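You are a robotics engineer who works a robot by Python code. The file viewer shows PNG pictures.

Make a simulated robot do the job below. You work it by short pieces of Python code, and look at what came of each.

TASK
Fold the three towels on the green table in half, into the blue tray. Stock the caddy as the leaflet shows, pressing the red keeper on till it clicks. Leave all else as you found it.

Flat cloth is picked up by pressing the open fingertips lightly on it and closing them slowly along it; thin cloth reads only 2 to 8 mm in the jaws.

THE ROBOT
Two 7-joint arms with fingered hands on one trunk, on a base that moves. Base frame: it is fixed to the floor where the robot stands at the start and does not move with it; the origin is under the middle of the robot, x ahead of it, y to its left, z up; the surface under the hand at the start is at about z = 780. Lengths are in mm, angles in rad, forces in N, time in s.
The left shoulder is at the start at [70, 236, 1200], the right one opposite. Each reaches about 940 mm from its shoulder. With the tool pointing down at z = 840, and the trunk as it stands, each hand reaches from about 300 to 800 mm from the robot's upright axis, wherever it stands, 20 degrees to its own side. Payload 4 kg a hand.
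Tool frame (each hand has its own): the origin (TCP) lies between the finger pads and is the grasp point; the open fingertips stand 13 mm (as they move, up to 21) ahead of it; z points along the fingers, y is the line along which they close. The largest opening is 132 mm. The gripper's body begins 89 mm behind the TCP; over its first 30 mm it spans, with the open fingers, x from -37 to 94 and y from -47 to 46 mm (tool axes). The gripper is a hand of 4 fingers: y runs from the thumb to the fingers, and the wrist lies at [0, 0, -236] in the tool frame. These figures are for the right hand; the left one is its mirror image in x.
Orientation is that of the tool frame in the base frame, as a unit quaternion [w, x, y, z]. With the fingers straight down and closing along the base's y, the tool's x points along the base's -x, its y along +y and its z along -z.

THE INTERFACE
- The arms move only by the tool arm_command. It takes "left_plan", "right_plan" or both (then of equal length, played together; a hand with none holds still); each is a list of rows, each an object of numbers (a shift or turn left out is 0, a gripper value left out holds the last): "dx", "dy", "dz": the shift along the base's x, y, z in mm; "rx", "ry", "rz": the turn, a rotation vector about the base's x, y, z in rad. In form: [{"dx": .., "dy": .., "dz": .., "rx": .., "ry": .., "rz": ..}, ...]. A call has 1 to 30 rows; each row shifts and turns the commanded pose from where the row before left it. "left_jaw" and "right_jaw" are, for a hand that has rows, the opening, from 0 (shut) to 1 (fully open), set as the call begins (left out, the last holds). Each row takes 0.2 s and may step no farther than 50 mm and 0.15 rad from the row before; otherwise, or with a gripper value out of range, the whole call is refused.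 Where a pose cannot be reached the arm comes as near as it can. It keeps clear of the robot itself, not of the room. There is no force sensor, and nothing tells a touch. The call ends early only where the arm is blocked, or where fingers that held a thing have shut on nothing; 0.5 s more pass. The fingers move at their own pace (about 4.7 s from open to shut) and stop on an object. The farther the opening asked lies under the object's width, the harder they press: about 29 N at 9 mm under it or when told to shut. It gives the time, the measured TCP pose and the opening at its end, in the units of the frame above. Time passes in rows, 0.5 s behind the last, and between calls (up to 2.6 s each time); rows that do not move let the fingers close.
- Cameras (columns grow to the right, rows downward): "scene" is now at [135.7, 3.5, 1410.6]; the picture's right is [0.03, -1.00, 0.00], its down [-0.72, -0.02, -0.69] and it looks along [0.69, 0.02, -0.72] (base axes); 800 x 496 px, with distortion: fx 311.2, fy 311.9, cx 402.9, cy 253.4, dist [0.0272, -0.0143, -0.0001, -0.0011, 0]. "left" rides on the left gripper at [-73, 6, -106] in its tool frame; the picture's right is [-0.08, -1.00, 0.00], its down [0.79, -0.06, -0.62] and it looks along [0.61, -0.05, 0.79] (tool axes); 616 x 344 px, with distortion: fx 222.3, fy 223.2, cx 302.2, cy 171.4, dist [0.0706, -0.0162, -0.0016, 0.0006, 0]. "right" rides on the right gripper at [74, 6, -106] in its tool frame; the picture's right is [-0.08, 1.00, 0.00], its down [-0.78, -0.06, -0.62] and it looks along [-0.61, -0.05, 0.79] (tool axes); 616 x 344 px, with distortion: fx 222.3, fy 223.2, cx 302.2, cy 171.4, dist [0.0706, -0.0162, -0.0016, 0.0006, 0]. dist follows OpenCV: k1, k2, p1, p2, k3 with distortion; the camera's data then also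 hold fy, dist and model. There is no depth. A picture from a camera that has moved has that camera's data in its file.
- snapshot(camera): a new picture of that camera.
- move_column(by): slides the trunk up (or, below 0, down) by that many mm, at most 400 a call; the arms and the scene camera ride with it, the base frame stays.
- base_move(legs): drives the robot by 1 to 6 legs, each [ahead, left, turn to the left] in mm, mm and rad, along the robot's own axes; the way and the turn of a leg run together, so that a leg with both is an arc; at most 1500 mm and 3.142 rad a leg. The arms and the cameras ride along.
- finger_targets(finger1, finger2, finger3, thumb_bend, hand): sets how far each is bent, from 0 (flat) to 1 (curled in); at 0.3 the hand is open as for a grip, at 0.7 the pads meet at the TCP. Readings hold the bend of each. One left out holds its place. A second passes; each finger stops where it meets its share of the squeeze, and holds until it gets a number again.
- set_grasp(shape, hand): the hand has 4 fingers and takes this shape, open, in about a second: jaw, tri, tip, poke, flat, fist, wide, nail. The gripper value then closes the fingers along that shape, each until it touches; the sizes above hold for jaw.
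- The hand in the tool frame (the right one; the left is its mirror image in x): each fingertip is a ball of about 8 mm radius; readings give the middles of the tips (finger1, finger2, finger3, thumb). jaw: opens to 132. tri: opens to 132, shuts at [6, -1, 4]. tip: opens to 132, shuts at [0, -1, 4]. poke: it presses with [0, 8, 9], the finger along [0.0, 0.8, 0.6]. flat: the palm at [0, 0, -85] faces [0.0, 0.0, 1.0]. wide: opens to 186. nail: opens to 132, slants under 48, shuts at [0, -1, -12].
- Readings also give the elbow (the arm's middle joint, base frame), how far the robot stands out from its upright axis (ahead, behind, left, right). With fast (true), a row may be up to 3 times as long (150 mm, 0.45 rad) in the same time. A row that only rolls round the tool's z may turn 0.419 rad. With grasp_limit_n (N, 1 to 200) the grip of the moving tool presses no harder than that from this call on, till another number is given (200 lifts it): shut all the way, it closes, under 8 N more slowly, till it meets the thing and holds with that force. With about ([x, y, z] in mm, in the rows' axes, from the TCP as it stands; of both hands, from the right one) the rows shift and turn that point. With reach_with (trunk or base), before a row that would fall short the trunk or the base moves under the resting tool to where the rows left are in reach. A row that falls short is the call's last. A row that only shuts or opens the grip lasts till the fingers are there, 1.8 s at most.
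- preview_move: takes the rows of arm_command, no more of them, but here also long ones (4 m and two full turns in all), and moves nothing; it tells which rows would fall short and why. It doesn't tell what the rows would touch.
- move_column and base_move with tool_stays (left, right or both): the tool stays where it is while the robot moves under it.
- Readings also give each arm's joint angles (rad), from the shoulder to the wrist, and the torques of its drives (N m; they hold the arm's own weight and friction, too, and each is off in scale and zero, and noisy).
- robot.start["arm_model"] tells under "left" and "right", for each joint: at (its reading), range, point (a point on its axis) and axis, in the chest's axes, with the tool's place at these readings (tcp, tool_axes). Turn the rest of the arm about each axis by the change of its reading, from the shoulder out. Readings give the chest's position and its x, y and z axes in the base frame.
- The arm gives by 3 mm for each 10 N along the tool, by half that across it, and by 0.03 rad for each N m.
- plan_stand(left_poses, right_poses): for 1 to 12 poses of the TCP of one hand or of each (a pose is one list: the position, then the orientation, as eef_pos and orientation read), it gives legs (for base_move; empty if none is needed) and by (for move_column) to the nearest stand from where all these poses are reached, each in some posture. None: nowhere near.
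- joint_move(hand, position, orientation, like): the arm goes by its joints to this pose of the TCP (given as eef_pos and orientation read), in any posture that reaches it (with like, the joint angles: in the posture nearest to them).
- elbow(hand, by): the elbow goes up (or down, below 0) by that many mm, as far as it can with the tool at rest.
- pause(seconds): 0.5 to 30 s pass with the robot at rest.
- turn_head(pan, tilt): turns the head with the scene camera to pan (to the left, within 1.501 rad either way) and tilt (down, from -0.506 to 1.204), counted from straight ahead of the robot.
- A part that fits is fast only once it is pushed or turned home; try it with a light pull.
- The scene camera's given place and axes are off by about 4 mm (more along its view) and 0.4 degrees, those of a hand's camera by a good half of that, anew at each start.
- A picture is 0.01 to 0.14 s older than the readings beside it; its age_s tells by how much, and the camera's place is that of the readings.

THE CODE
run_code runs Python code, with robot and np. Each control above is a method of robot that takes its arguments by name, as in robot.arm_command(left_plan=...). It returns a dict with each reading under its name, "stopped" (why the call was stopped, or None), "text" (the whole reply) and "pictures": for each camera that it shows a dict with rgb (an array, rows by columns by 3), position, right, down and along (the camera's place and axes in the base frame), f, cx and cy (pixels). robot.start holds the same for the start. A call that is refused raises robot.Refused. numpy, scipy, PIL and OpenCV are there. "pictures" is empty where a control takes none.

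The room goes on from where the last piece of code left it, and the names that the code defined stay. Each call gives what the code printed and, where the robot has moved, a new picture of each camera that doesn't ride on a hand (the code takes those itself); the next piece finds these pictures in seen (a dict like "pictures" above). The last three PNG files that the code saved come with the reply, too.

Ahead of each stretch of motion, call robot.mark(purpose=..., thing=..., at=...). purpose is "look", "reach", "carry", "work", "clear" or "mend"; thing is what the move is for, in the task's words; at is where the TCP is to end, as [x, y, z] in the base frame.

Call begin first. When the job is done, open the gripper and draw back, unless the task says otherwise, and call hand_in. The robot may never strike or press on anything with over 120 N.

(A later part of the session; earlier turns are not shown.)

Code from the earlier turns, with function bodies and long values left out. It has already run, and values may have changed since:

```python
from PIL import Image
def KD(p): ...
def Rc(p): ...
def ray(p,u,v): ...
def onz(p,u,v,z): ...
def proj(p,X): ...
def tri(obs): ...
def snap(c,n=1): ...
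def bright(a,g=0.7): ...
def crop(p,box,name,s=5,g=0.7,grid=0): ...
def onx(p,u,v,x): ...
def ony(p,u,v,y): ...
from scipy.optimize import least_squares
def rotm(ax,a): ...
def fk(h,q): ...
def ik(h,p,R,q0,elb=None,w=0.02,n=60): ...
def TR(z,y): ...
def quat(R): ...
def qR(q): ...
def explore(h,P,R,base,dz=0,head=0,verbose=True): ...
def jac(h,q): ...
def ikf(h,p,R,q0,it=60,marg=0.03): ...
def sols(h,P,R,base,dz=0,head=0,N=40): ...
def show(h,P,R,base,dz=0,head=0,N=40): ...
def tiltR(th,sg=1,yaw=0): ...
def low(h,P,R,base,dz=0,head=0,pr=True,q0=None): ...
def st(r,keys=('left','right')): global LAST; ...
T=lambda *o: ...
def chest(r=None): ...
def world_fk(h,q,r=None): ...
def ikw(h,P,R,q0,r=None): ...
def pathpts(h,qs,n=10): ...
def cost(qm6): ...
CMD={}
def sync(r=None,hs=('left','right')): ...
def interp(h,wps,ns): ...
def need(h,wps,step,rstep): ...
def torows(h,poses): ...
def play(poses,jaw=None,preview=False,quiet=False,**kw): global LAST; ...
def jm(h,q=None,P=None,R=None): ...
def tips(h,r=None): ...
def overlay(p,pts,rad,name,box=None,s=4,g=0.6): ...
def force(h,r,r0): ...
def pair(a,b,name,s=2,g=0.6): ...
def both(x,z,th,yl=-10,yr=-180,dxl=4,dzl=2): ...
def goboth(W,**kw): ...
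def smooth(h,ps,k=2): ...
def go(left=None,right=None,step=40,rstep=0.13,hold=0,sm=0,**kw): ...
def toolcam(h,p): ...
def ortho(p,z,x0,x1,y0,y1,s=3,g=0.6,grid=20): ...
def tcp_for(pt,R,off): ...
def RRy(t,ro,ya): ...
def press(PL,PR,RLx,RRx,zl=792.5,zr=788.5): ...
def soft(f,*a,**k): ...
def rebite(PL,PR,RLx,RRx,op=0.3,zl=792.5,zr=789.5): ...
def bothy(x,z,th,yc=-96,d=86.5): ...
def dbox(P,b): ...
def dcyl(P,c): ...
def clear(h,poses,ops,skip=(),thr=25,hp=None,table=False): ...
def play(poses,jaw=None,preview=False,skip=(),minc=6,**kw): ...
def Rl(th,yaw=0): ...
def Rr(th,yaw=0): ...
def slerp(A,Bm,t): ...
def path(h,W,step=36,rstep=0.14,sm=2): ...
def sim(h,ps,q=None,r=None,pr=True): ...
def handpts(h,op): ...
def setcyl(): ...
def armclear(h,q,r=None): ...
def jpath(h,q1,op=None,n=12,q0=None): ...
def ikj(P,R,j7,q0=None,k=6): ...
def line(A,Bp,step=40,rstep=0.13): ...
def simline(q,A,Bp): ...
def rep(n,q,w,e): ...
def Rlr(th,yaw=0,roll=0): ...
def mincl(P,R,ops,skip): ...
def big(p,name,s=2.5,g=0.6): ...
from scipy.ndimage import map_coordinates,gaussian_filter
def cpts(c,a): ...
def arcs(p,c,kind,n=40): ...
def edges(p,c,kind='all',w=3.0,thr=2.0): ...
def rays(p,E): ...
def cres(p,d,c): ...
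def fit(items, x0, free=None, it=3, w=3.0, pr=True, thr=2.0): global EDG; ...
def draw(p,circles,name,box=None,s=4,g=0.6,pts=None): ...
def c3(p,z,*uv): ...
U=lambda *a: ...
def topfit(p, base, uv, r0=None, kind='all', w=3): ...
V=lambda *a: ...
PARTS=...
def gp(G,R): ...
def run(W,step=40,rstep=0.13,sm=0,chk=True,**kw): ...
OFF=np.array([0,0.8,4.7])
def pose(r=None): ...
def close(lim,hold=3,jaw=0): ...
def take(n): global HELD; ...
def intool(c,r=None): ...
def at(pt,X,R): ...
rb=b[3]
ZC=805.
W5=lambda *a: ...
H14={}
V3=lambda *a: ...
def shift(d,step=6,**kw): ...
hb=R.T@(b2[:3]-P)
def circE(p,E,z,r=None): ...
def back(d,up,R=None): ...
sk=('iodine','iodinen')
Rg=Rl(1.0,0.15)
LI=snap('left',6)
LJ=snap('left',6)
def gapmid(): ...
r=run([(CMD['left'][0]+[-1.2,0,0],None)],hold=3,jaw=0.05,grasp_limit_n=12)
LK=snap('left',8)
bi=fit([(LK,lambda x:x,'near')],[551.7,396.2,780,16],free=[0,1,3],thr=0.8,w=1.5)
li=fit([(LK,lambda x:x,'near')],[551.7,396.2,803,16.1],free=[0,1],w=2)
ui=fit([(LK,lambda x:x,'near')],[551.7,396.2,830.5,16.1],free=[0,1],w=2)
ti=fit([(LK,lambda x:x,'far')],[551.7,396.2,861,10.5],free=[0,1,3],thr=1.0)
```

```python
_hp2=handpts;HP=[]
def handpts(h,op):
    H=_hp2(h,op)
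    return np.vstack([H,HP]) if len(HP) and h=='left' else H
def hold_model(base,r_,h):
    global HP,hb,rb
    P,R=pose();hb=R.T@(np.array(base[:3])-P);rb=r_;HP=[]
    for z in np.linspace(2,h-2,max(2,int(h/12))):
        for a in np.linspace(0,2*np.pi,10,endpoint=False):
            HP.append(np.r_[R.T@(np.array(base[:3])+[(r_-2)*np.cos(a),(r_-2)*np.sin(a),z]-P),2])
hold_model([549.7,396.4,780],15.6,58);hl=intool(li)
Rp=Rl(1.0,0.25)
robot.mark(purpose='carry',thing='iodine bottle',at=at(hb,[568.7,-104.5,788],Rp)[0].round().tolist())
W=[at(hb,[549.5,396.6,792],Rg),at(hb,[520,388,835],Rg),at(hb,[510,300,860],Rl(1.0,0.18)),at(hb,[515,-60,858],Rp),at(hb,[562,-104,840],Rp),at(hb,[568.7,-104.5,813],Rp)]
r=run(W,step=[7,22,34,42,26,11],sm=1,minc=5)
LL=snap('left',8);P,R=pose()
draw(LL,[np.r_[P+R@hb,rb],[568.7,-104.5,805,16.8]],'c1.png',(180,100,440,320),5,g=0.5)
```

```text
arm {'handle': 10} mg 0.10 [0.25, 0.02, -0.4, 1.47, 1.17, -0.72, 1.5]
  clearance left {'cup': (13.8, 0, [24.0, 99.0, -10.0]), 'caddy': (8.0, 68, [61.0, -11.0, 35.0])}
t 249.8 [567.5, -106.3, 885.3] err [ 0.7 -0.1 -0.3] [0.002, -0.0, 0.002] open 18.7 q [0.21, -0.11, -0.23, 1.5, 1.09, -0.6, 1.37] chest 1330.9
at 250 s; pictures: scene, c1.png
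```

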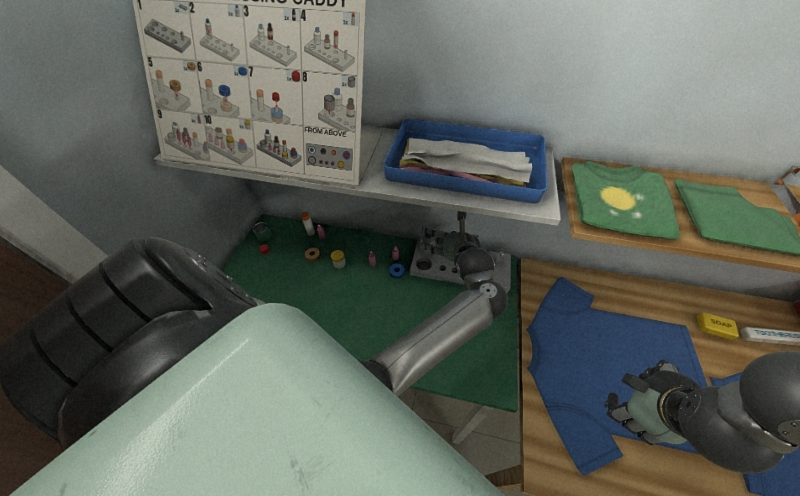

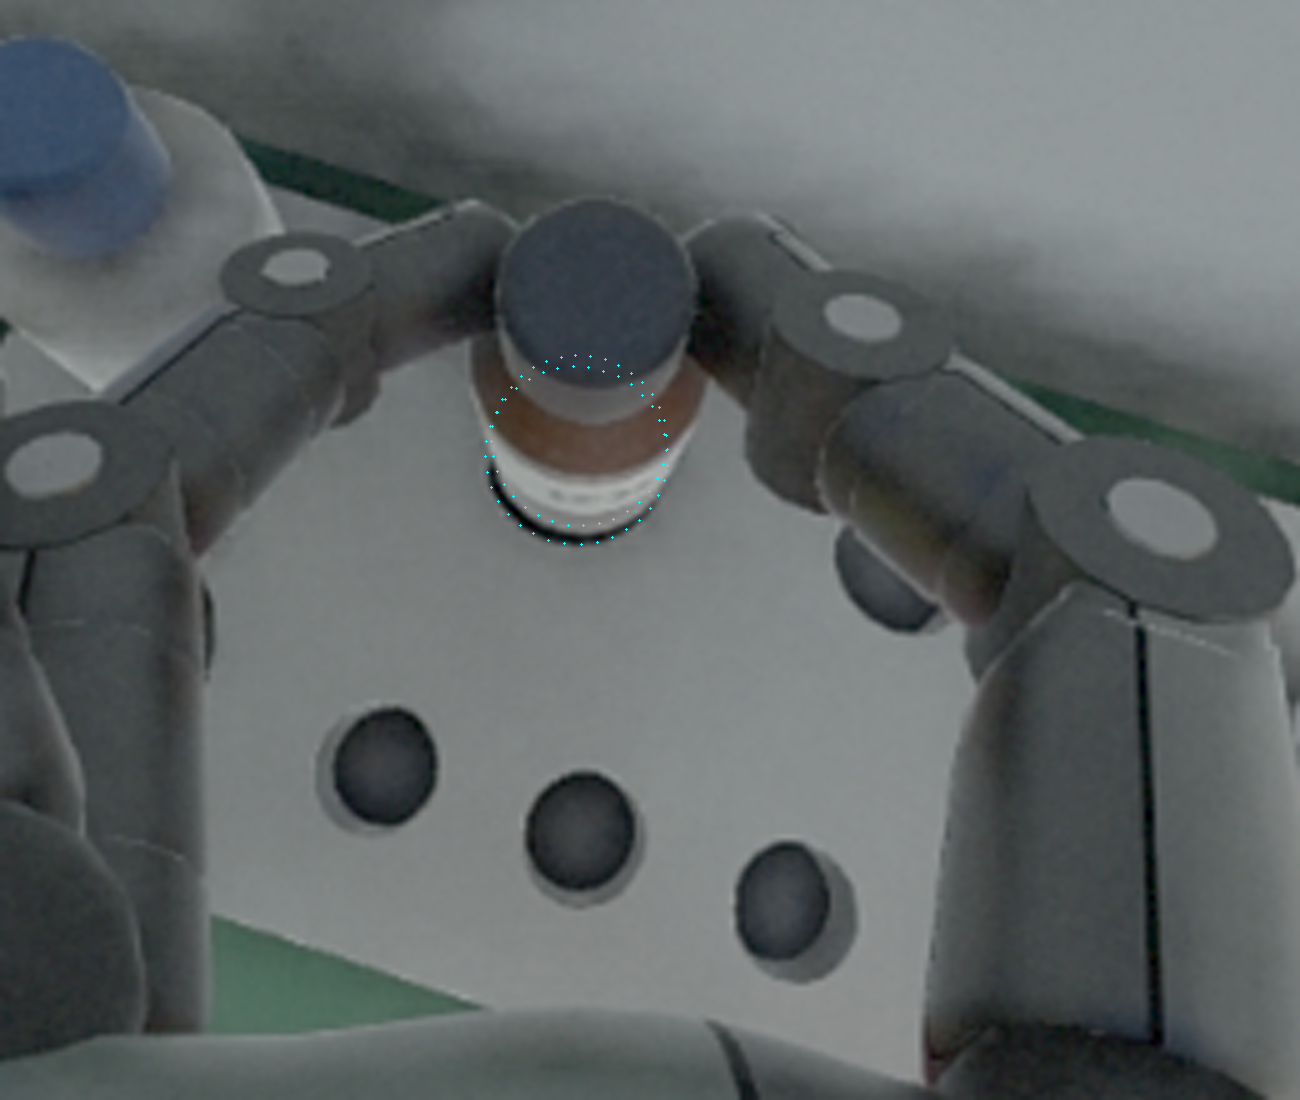

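```python
LAY={n:np.r_[H14[n][:2]+[-4.4,2.0],ZC,H14[n][3]] for n in H14}
LAY['cup'][3]=22.7;LAY['iodine'][3]=16.9
def regis(p,use,zfree=False,w=2):
    def mk(n): return lambda x:LAY[n]+[x[0],x[1],x[2],0]
    x=fit([(p,mk(n),k) for n,k in use.items()],[0,0,0],free=[0,1,2] if zfree else[0,1],w=w)
    return {n:LAY[n]+[x[0],x[1],x[2],0] for n in LAY}
for n in('v1','v2','v3'):print(n,LAY[n].round(1),end=' ');fit([(LL,lambda x:x,'all')],LAY[n],free=[0,1,3],w=1.2)
HL=regis(LL,{'v1':'all','v2':'all','v3':'all'},w=1.2);regis(LL,{'v1':'all','v2':'all','v3':'all'},True,w=1.2)
l2=fit([(LL,lambda x:x,'near')],np.r_[P+R@hl,16.1]+[-1,0,0,0],free=[0,1],w=1.5)
u2=fit([(LL,lambda x:x,'near')],np.r_[P+R@hl,16.1]+[-.5,0,27.5,0],free=[0,1],w=1.5)
print(HL['iodine'],P+R@hb,P+R@hl)
a=draw(LL,[],None,(265,160,330,220),12,g=0.6);b_=draw(LL,[HL['iodine'],l2,u2],None,(265,160,330,220),12,g=0.6);Image.fromarray(np.hstack([a,b_])).save('c1.png')
```

```text
v1 [507.  -89.2 805.    9.9] [507.5, -89.1, 805.0, 9.9] n 36 med 0.14
v2 [ 506.6 -125.5  805.     9.9] [507.2, -125.2, 805.0, 9.9] n 40 med 0.23
v3 [ 506.2 -161.5  805.     9.9] [507.2, -161.2, 805.0, 10.0] n 40 med 0.11
[0.8, 0.2, 0.0] n 116 med 0.16
[0.8, 0.3, 0.0] n 116 med 0.16
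[567.5, -105.4, 835.7, 16.1] n 19 med 0.13
[566.7, -105.1, 863.2, 16.1] n 20 med 0.15
[ 569.7 -104.4  805.    16.9] [ 569.5 -104.5  812.7] [ 569.5 -104.6  835.7]
at 250 s; pictures: c1.png
```

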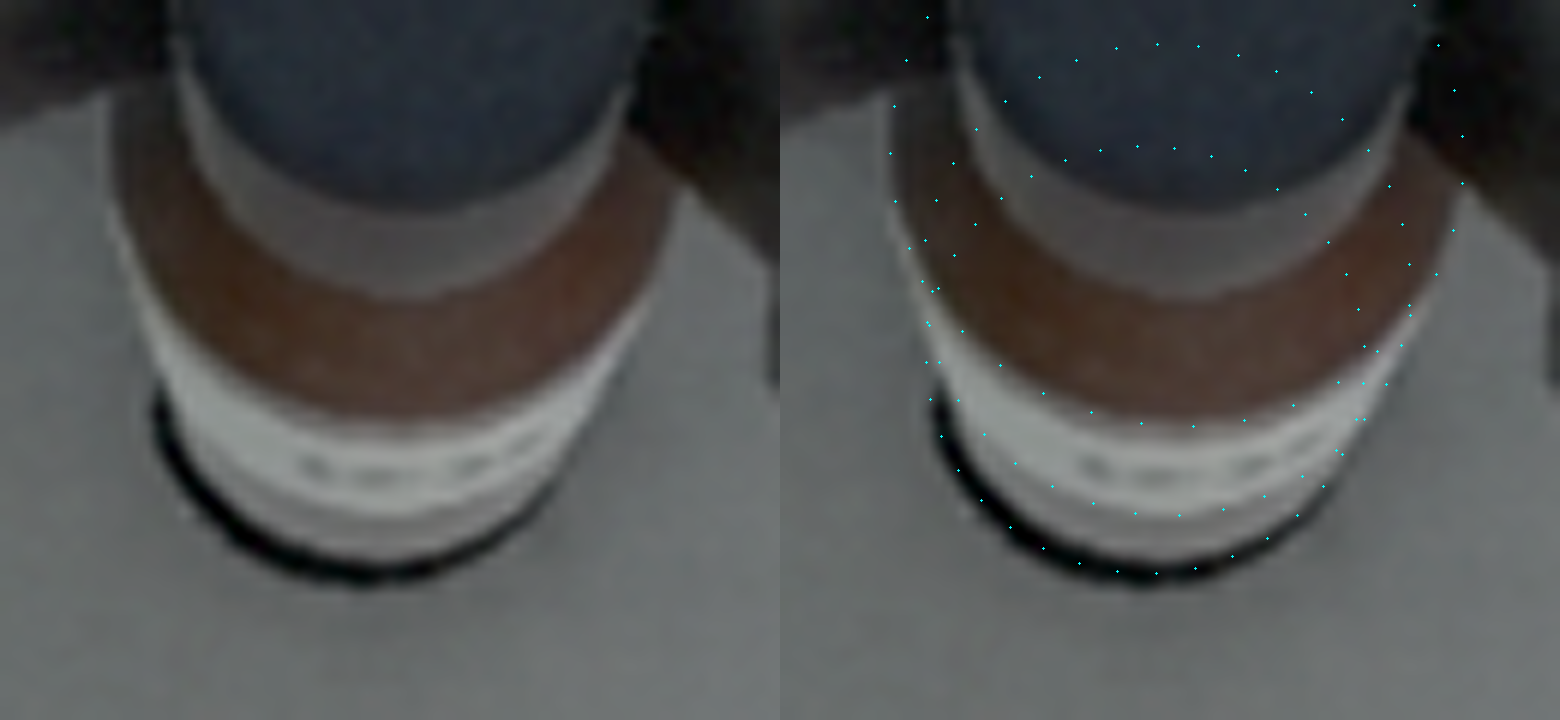

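```python
def band(p,c,kind='near',w=4,span=1.0):
    # thin dark band near circle c: inner edge (part) and outer edge (hole)
    im=p['rgb'].astype(float).mean(2);a0=np.arctan2(p['position'][1]-c[1],p['position'][0]-c[0]);a=a0+np.linspace(-span,span,21)
    uv=proj(p,cpts(c,a));t=proj(p,cpts(c,a+0.01))-uv;t/=np.linalg.norm(t,axis=1)[:,None];nr=np.stack([t[:,1],-t[:,0]],1)
    nr*=np.sign(((uv-proj(p,c[:3]))*nr).sum(1))[:,None];s=np.arange(-w,w+.01,0.1);I=[];O=[];ws=[]
    for i in range(len(a)):
        X=uv[i]+s[:,None]*nr[i];f=map_coordinates(im,[X[:,1],X[:,0]],order=3);k=f.argmin()
        if k<12 or k>len(s)-12:continue
        hi=f[max(0,k-25):k].max();ho=f[k:k+25].max()
        if min(hi,ho)-f[k]<0.25*min(hi,ho):continue
        j=k
        while j>0 and f[j]<(hi+f[k])/2:j-=1
        m=k
        while m<len(s)-1 and f[m]<(ho+f[k])/2:m+=1
        I.append(uv[i]+s[j]*nr[i]);O.append(uv[i]+s[m]*nr[i]);ws.append(round(s[m]-s[j],1))
    print('band widths',[float(x) for x in ws]);return np.array(I),np.array(O)
def cE(p,E,c,free=(0,1)):
    d=rays(p,E);c=np.array(c,float);free=list(free)
    def F(y):z=c.copy();z[free]=y;return cres(p,d,z)
    s=least_squares(F,c[free],loss='soft_l1',f_scale=0.2);c[free]=s.x;return c
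I,O=band(LL,HL['iodine'])
print('hole',cE(LL,O,HL['iodine']).round(1))
for z in(808,810,812.7):print('foot',cE(LL,I,np.r_[(P+R@hb)[:2],z,15.6]).round(1),cE(LL,I,np.r_[(P+R@hb)[:2],z,15.6],(0,1,3)).round(1))
PK=np.array([547.6,394.9,852.6])
t0=fit([(LK,lambda x:x,[(-45,70),(150,230)])],[550,396.3,861,11],free=[0,1,3],w=2.5,thr=0.6);draw(LK,[t0],'c1.png',(265,120,335,190),10)
t1=fit([(LL,lambda x:x,[(-45,70),(150,230)])],np.r_[(P+R@hb)[:2]+[-2,0],(P+R@hb)[2]+81,t0[3]],free=[0,1,2],w=2.5,thr=0.6);draw(LL,[t1],'c2.png',(265,120,335,190),10)
```

```text
band widths [2.5, 2.4, 2.4, 2.6, 2.8, 2.9, 2.9, 2.9, 3.0, 2.8, 2.7, 2.8, 2.2, 2.4, 2.3, 2.1, 2.1, 1.9, 1.6, 1.7, 1.7]
hole [ 568.5 -104.8  805.    16.9]
foot [ 569.1 -105.2  808.    15.6] [ 569.9 -105.1  808.    16.2]
foot [ 568.8 -105.3  810.    15.6] [ 569.3 -105.2  810.    16.1]
foot [ 568.3 -105.4  812.7   15.6] [ 568.6 -105.3  812.7   15.8]
[548.6, 396.2, 861.0, 11.0] n 20 med 0.18
[563.6, -106.2, 899.3, 11.0] n 17 med 0.38
at 250 s; pictures: c1.png, c2.png
```

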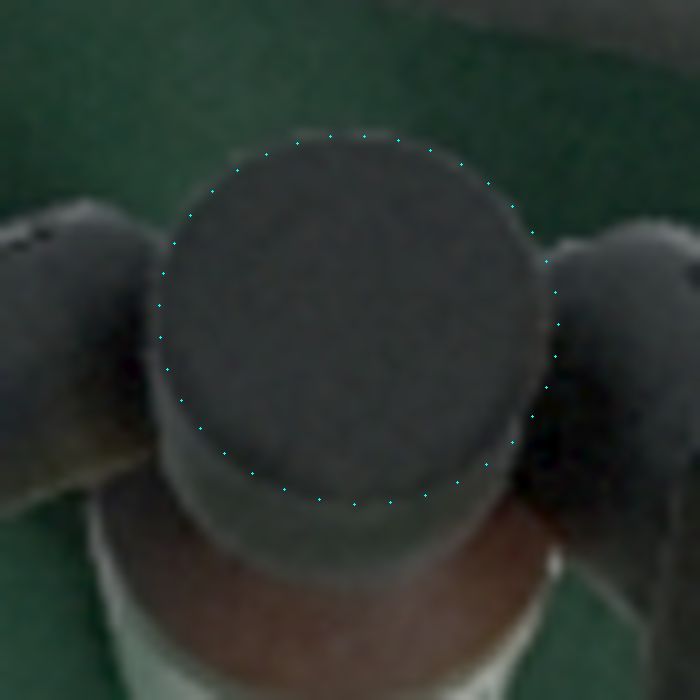

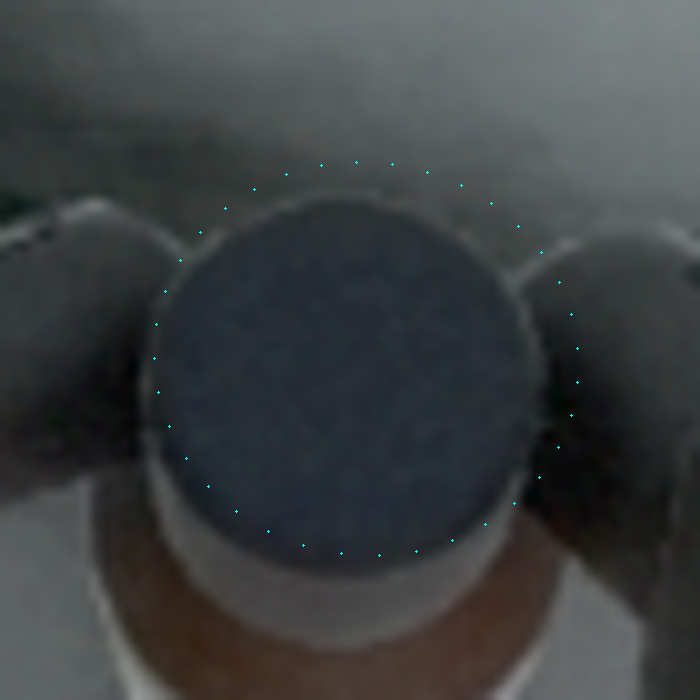

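```python
r0=LAST;c0=CMD['left'][0].copy()
r=run([(c0+[0.5,0.7,-4],None),(c0+[0.7,0.7,-13],None)],step=[4,3],skip=('caddy',));print(force('left',r,r0))
LM=snap('left',6);P,R=pose()
draw(LM,[[568.6,-104.8,805,16.9]],'c1.png',(240,120,360,230),8,g=0.55)
```

```text
t 251.5 [568.0, -105.8, 873.3] err [ 0.5 -0.3  0.7] [0.008, -0.0, 0.003] open 17.6 q [0.2, -0.11, -0.22, 1.46, 1.06, -0.57, 1.4] chest 1331.0
[0.1 0.5 2.7]
at 251 s; pictures: scene, c1.png
```

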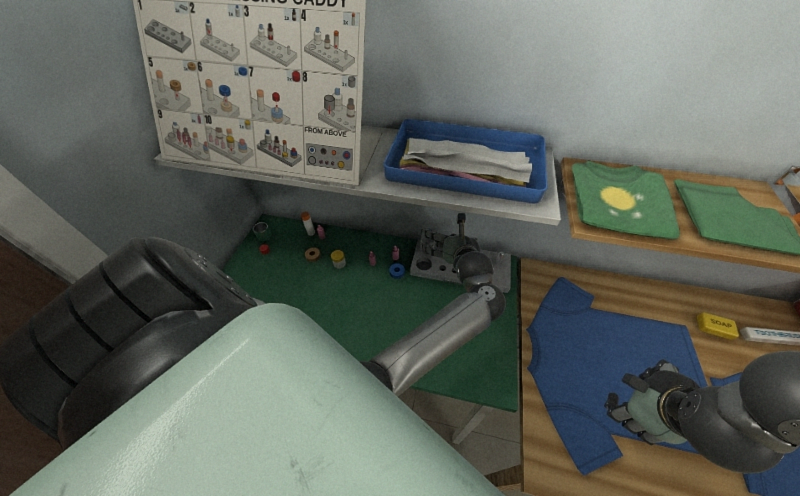

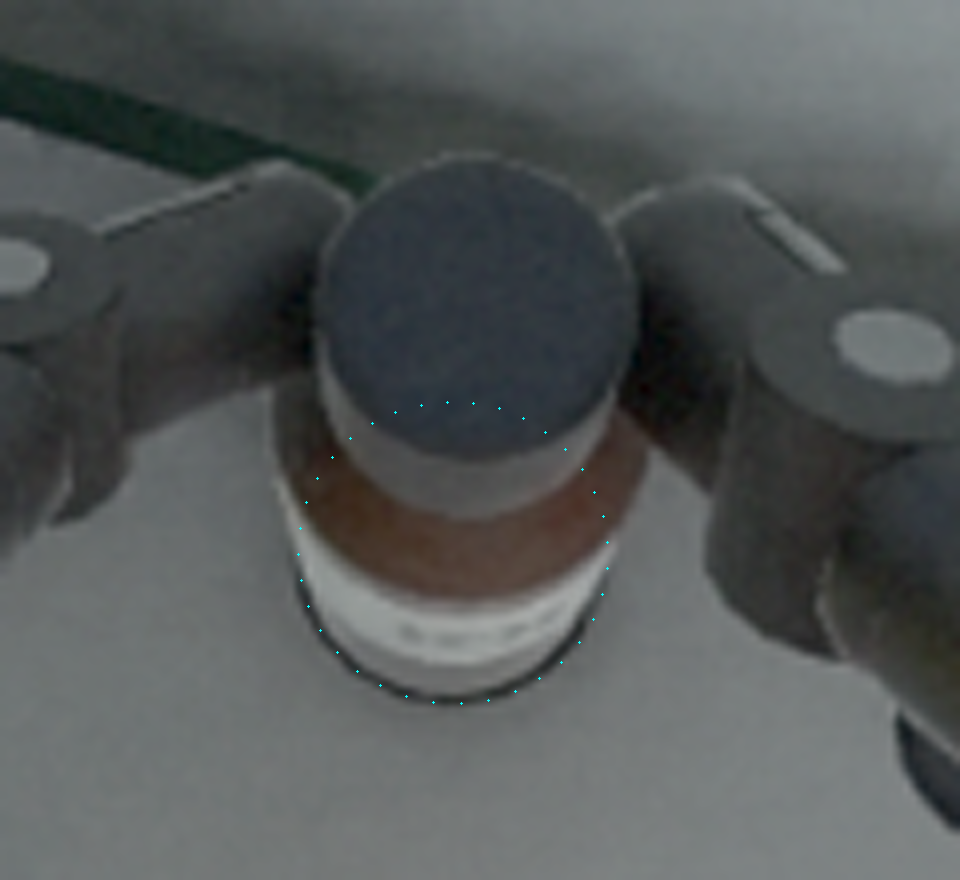

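```python
r=run([(c0+[1.6,0.7,-22.5],None)],step=3.2,skip=('caddy',));print(force('left',r,r0))
LM=snap('left',6);P,R=pose()
draw(LM,[[568.6,-104.8,805,16.9]],'c1.png',(240,120,360,230),8,g=0.55)
```

```text
t 252.6 [568.8, -105.6, 863.1] err [ 0.4 -0.1  0. ] [0.001, 0.002, 0.002] open 17.2 q [0.2, -0.12, -0.22, 1.44, 1.03, -0.56, 1.44] chest 1330.9
[ 1.2 -0.1  0.1]
at 253 s; pictures: scene, c1.png
```

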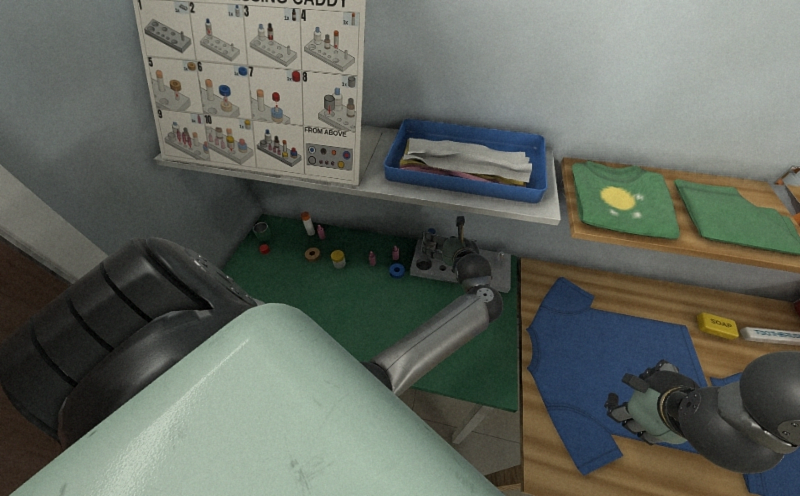

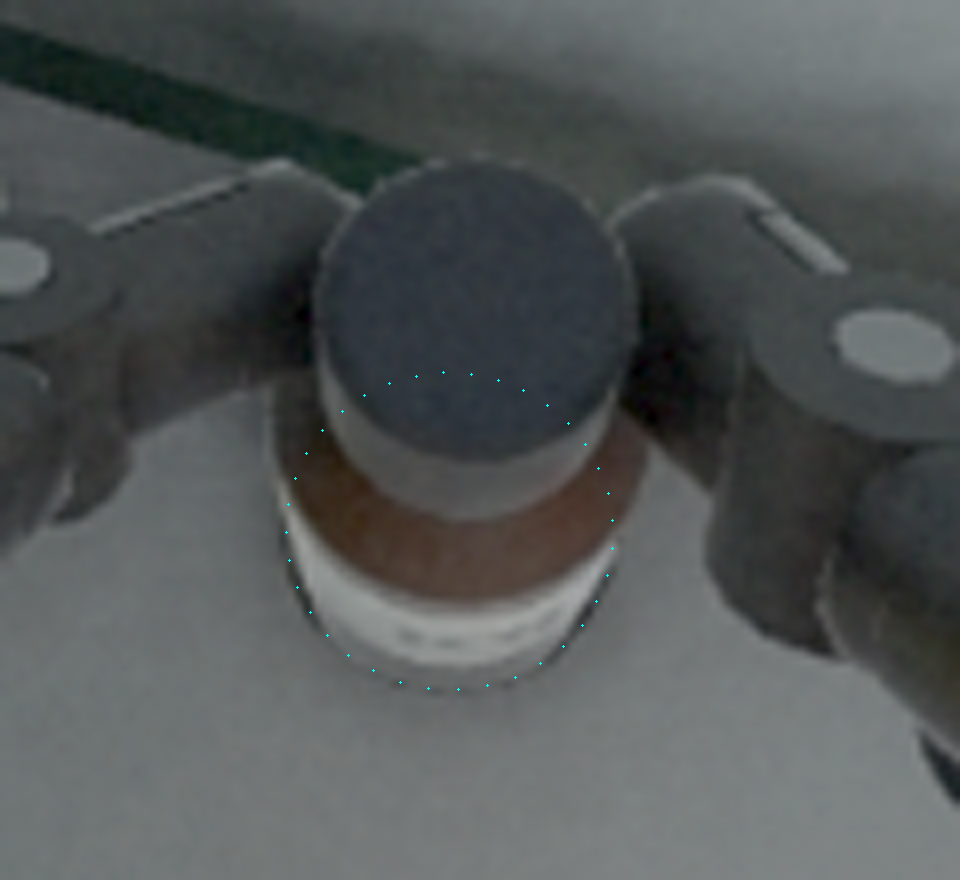

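```python
HP=[]
robot.mark(purpose='clear',thing='iodine bottle',at=back(55,28)[0].round().tolist())
r=run([back(0,-1.8),back(0,-1.8),back(0,-1),back(6,4),back(55,28)],step=[5,5,5,5,28],jaw=0.3,grasp_limit_n=200)
PARTS['iodine']=(568.6,-104.8,16,81,788);setcyl()
LN=snap('left',6);draw(LN,[[568.6,-104.8,788+81,11],[569.3,-34.2,788+93.7,10.6]],'h.png',s=3)
print([(ya,mincl(gp([573.3,342.3,856],Rl(1.0,ya))[0],Rl(1.0,ya),[25,40],('tube',))) for ya in(-0.2,0,0.1,0.2,0.3,0.4)])
Rg=Rl(1.0,0.25)
robot.mark(purpose='reach',thing='orange-capped tube',at=gp([573.3,342.3,856],Rg)[0].round().tolist())
r=run([gp([505,60,892],Rl(1.0,0.25)),gp([522,318,884],Rg),gp([572.5,342.3,856],Rg)],step=[44,44,13],sm=2,skip=('tube',))
LO=snap('left',8)
bt=fit([(LO,lambda x:x,'near')],[573.3,342.3,780,12],free=[0,1,3],w=2.5)
tt=fit([(LO,lambda x:x,'far')],[573.3,342.3,863,12],free=[0,1,3],w=3)
draw(LO,[bt,tt],'c1.png',(200,90,420,240),6,g=0.5);print(gapmid())
```

```text
clearance left {'saline': (11.3, 6, [0.0, 38.0, -8.0])}
t 254.6 [515.4, -119.3, 890.9] err [ 0.3 -0.2 -0.2] [0.001, -0.0, 0.004] open 40.2 q [0.12, -0.14, -0.34, 1.62, 1.22, -0.58, 1.3] chest 1330.0
[(-0.2, 'vAn:13'), (0, 'vAn:14'), (0.1, 'vAn:15'), (0.2, 'vAn:16'), (0.3, 'vAn:17'), (0.4, 'vAn:18')]
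t 258.7 [570.1, 340.1, 858.3] err [ 1.2 -0.4 -0.2] [0.004, 0.0, -0.001] open 40.2 q [-0.4, 0.48, 0.55, 1.62, -0.1, -0.55, 2.28] chest 1330.6
[572.9, 343.5, 780.0, 12.2] n 20 med 0.02
[571.7, 343.2, 863.0, 12.9] n 20 med 0.17
[573.7 341.9 855.8]
at 259 s; pictures: scene, h.png, c1.png
```

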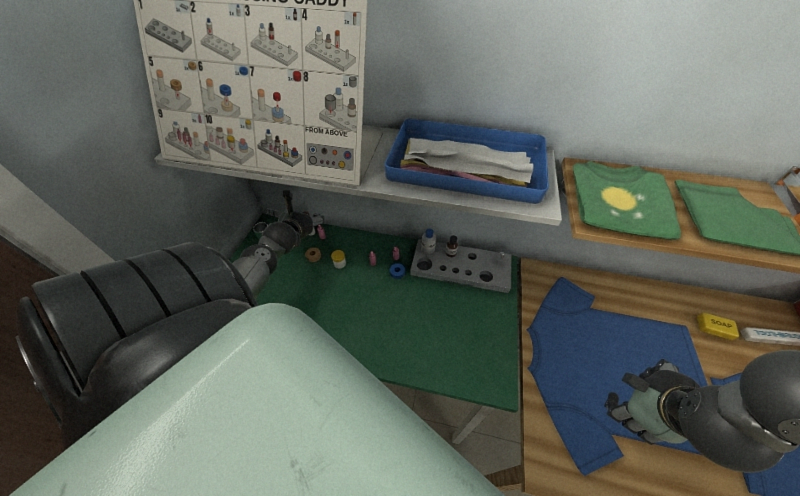

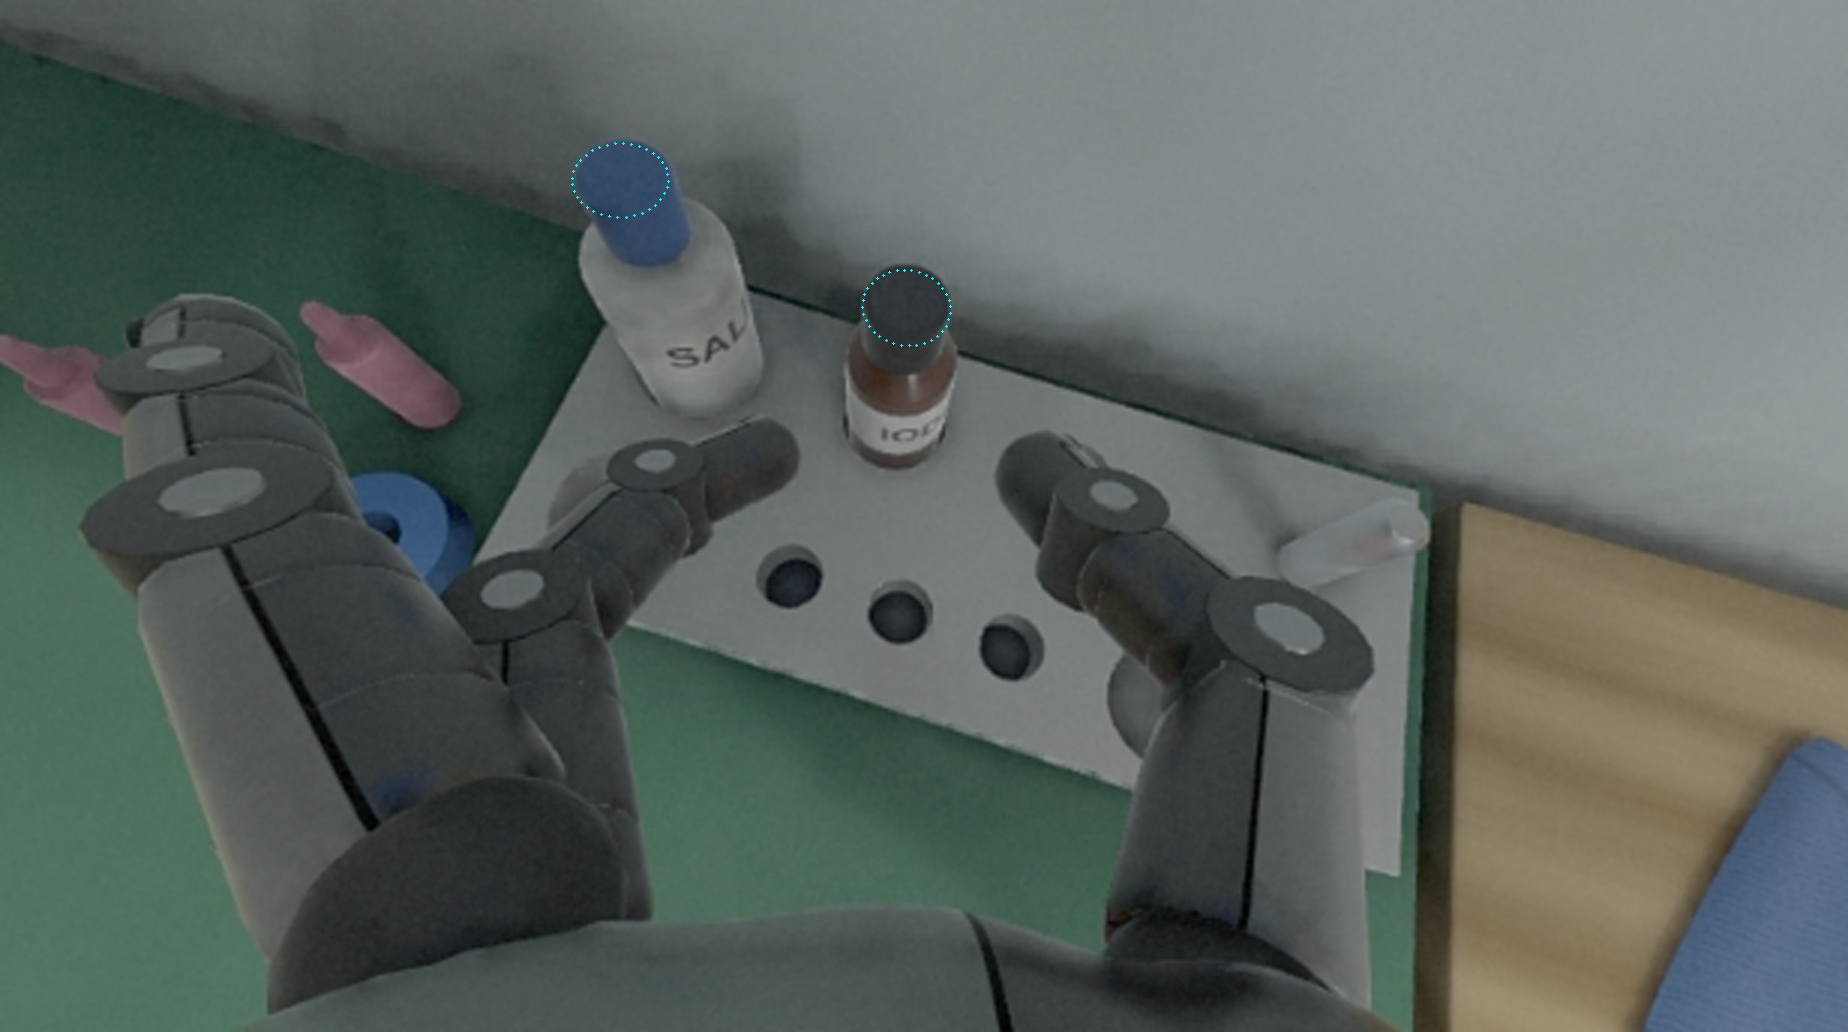

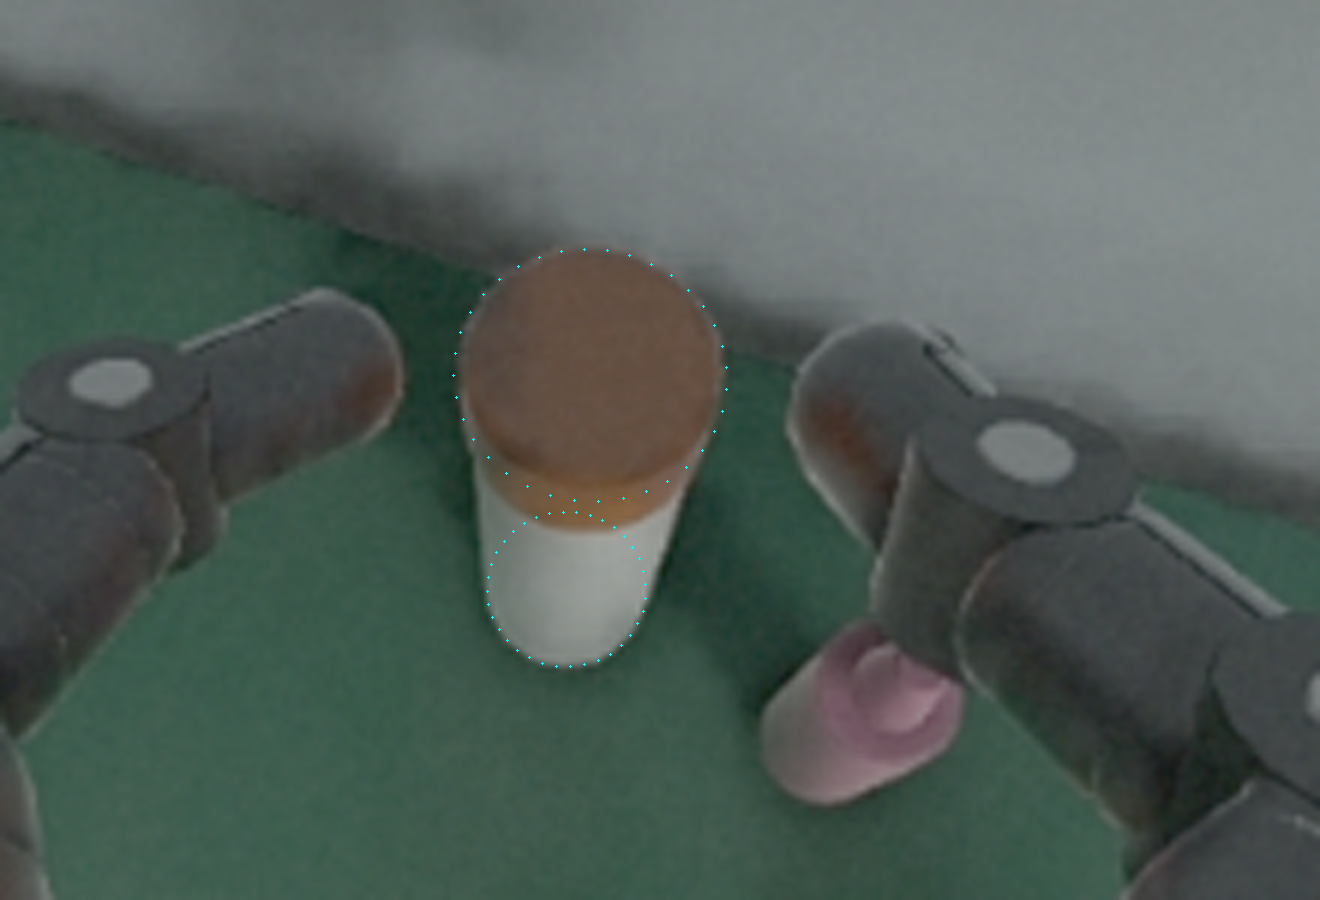

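```python
take('tube')
r=run([(CMD['left'][0]+[-1.5,1.1,-0.8],None)],hold=4,jaw=0.08,grasp_limit_n=9)
LP=snap('left',8)
bt=fit([(LP,lambda x:x,'near')],bt,free=[0,1],w=2.5)
tt=fit([(LP,lambda x:x,'far')],tt,free=[0,1],w=3);print(gapmid(),r['left_fingertips'])
draw(LP,[bt,tt],'c1.png',(220,110,400,230),7,g=0.5)
```

```text
t 260.2 [567.7, 340.9, 856.6] err [ 0.3 -0.7 -1.1] [0.004, 0.0, -0.001] open 22.2 q [-0.4, 0.47, 0.55, 1.62, -0.1, -0.55, 2.28] chest 1330.6
[572.8, 343.0, 780.0, 12.2] n 20 med 0.04
[571.3, 343.7, 863.0, 12.9] n 20 med 0.09
[571.3 342.7 854.1] [[-23.0, 88.7, -3.0], [-0.2, 18.4, 5.1], [23.5, 90.0, -2.2], [0.6, -19.1, 3.4]]
at 260 s; pictures: scene, c1.png
```

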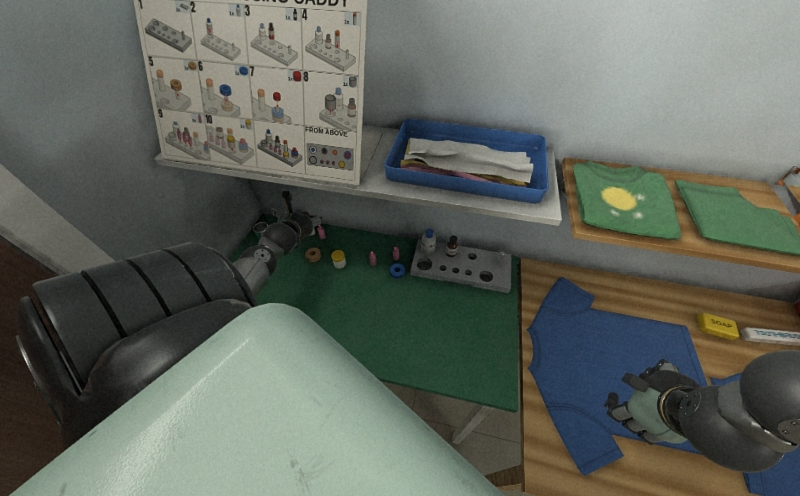

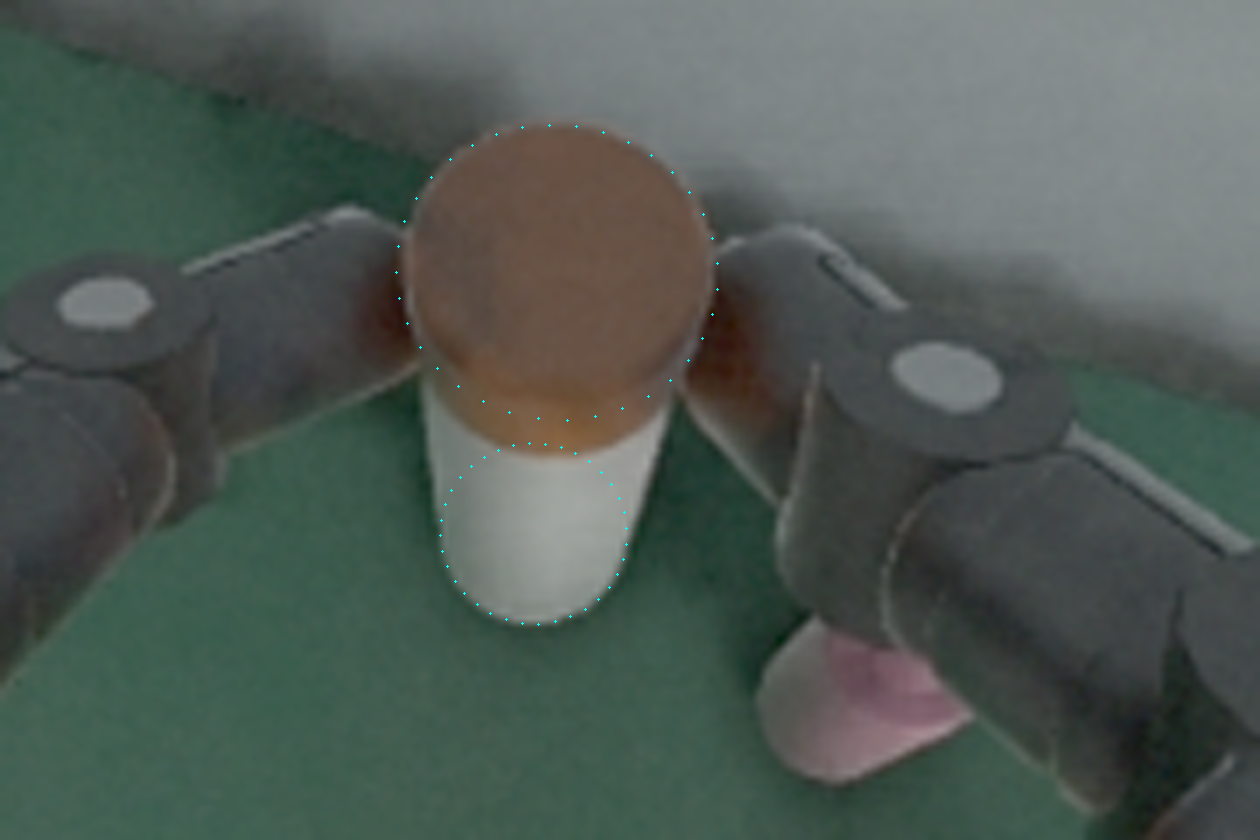

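```python
hold_model(bt,12.2,70);ht=intool(tt)
Rp=Rl(1.0,0.2);tg=LAY['tube'][:2]+[0.3,0.2];print(tg)
robot.mark(purpose='carry',thing='orange-capped tube',at=at(hb,[*tg,788],Rp)[0].round().tolist())
W=[at(hb,[572.8,343.2,792],Rg),at(hb,[545,342,835],Rg),at(hb,[520,280,858],Rg),at(hb,[518,-125,856],Rp),at(hb,[562,tg[1],838],Rp),at(hb,[*tg,813],Rp)]
r=run(W,step=[7,22,34,44,26,11],sm=1,minc=5);print(r['left_fingertips'])
LQ=snap('left',8);P,R=pose()
b2=fit([(LQ,lambda x:x,'near')],np.r_[P+R@hb,rb],free=[0,1],w=2);t2=fit([(LQ,lambda x:x,'far')],np.r_[P+R@ht,tt[3]],free=[0,1],w=3)
print(P+R@hb,P+R@ht)
draw(LQ,[np.r_[P+R@hb,rb],np.r_[tg,805,13]],'c1.png',(180,100,440,320),5,g=0.55)
```

```text
[ 568.6 -168. ]
  arm {} mg 0.09 [0.32, -0.06, -0.46, 1.35, 1.18, -0.69, 1.5]
  clearance left {'caddy': (8.0, 71, [60.0, 11.0, 44.0])}
clock: 263.4
left_eef_pos: [513.8, 85.5, 934.1]
left_orientation: [0.477, -0.099, 0.872, 0.055]
left_opening: 10.9
left_shape: tip
left_bend: [0.03, 0.68, 0.03, 0.67]
left_fingertips: [[-22.9, 100.0, -10.1], [-0.2, 12.5, 5.3], [23.5, 101.9, -11.9], [-0.3, -15.6, 2.7]]
left_joint angles: [-0.215, 0.349, -0.141, 2.066, 0.962, -0.942, 1.569]
left_joint torques: [3.61, 5.66, -0.37, 7.11, -0.12, 0.95, 0.11]
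left_elbow: [37.8, 211.9, 1004.1]
right_eef_pos: [194.0, -444.6, 970.2]
right_orientation: [0.123, -0.506, 0.83, -0.2]
right_opening: 38.2
right_shape: jaw
right_bend: [0.58, 0.58, 0.58, 0.59]
right_fingertips: [[22.7, 27.1, 5.2], [0.2, 28.0, 5.3], [-22.3, 27.9, 6.5], [0.6, -28.8, 3.9]]
right_joint angles: [1.862, 0.576, -2.211, 2.306, -1.073, -0.597, 0.051]
right_joint torques: [19.2, -1.8, 5.85, -0.69, 0.09, -0.46, 0.09]
right_elbow: [-10.1, -612.0, 1401.1]
left joints allow a turn about the tool's z of: [6.283, -1.745]
trunk travel left (down, up): [-811.0, 129.0]
robot x, y, heading: [-152.0, -83.5, -0.48]
stands out: [540.0, 290.0, 550.0, 480.0]
chest position: [-147.3, -84.8, 1331.0]
chest axes: [[0.8873, -0.4612, -0.0021], [0.4612, 0.8873, -0.0006], [0.0021, -0.0004, 1.0]]
head pan, tilt: [0.7, 0.901]
stopped in row 13 (left hand): the held thing left the tool; the commanded pose is now the measured one
stopped stopped in row 13 (left hand): the held thing left the tool; the commanded pose is now the measured one t 263.4 base [-152.0, -83.5, -0.48] chest [-147.3, -84.8, 1331.0] out [540.0, 290.0, 550.0, 480.0]
  left [513.8, 85.5, 934.1] [0.477, -0.099, 0.872, 0.055] open 10.9 elb [37.8, 211.9, 1004.1] 
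     q [-0.215, 0.349, -0.141, 2.066, 0.962, -0.942, 1.569] tq [3.61, 5.66, -0.37, 7.11, -0.12, 0.95, 0.11]
Traceback (most recent call last):
  File "code112", line 15, in run
    r=go(left=W,step=step,rstep=rstep,sm=sm,**kw)
  File "code38", line 19, in go
    return play(poses,**kw)
  File "code69", line 49, in play
    return _play(poses,jaw=jaw,preview=preview,**kw)
  File "code21", line 41, in play
    print(r['text']);st(r,tuple(poses));sync(r,tuple(poses));raise RuntimeError('stopped')
                                                             ^^^^^^^^^^^^^^^^^^^^^^^^^^^^^
RuntimeError: stopped
at 263 s; pictures: scene
```

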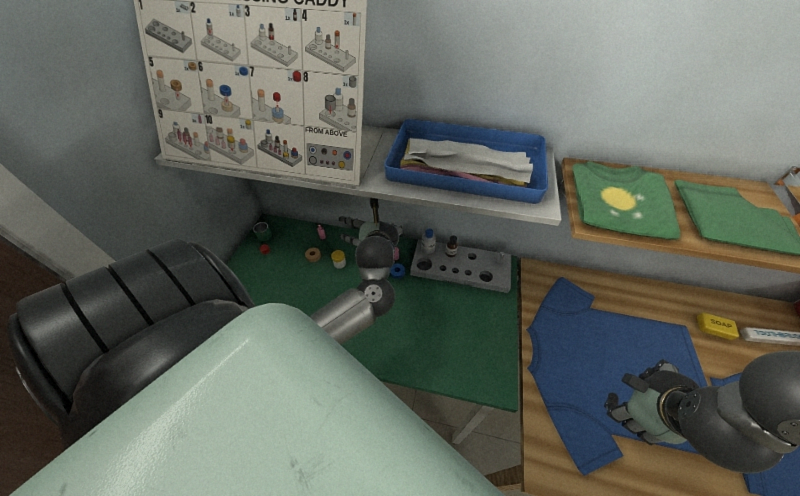

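```python
LQ=snap('left',6);big(LQ,'h.png',3);SQ=snap('scene',6);crop(SQ,(240,190,540,320),'c1.png',6,g=0.55,grid=20)
```

```text
at 263 s; pictures: h.png, c1.png
```

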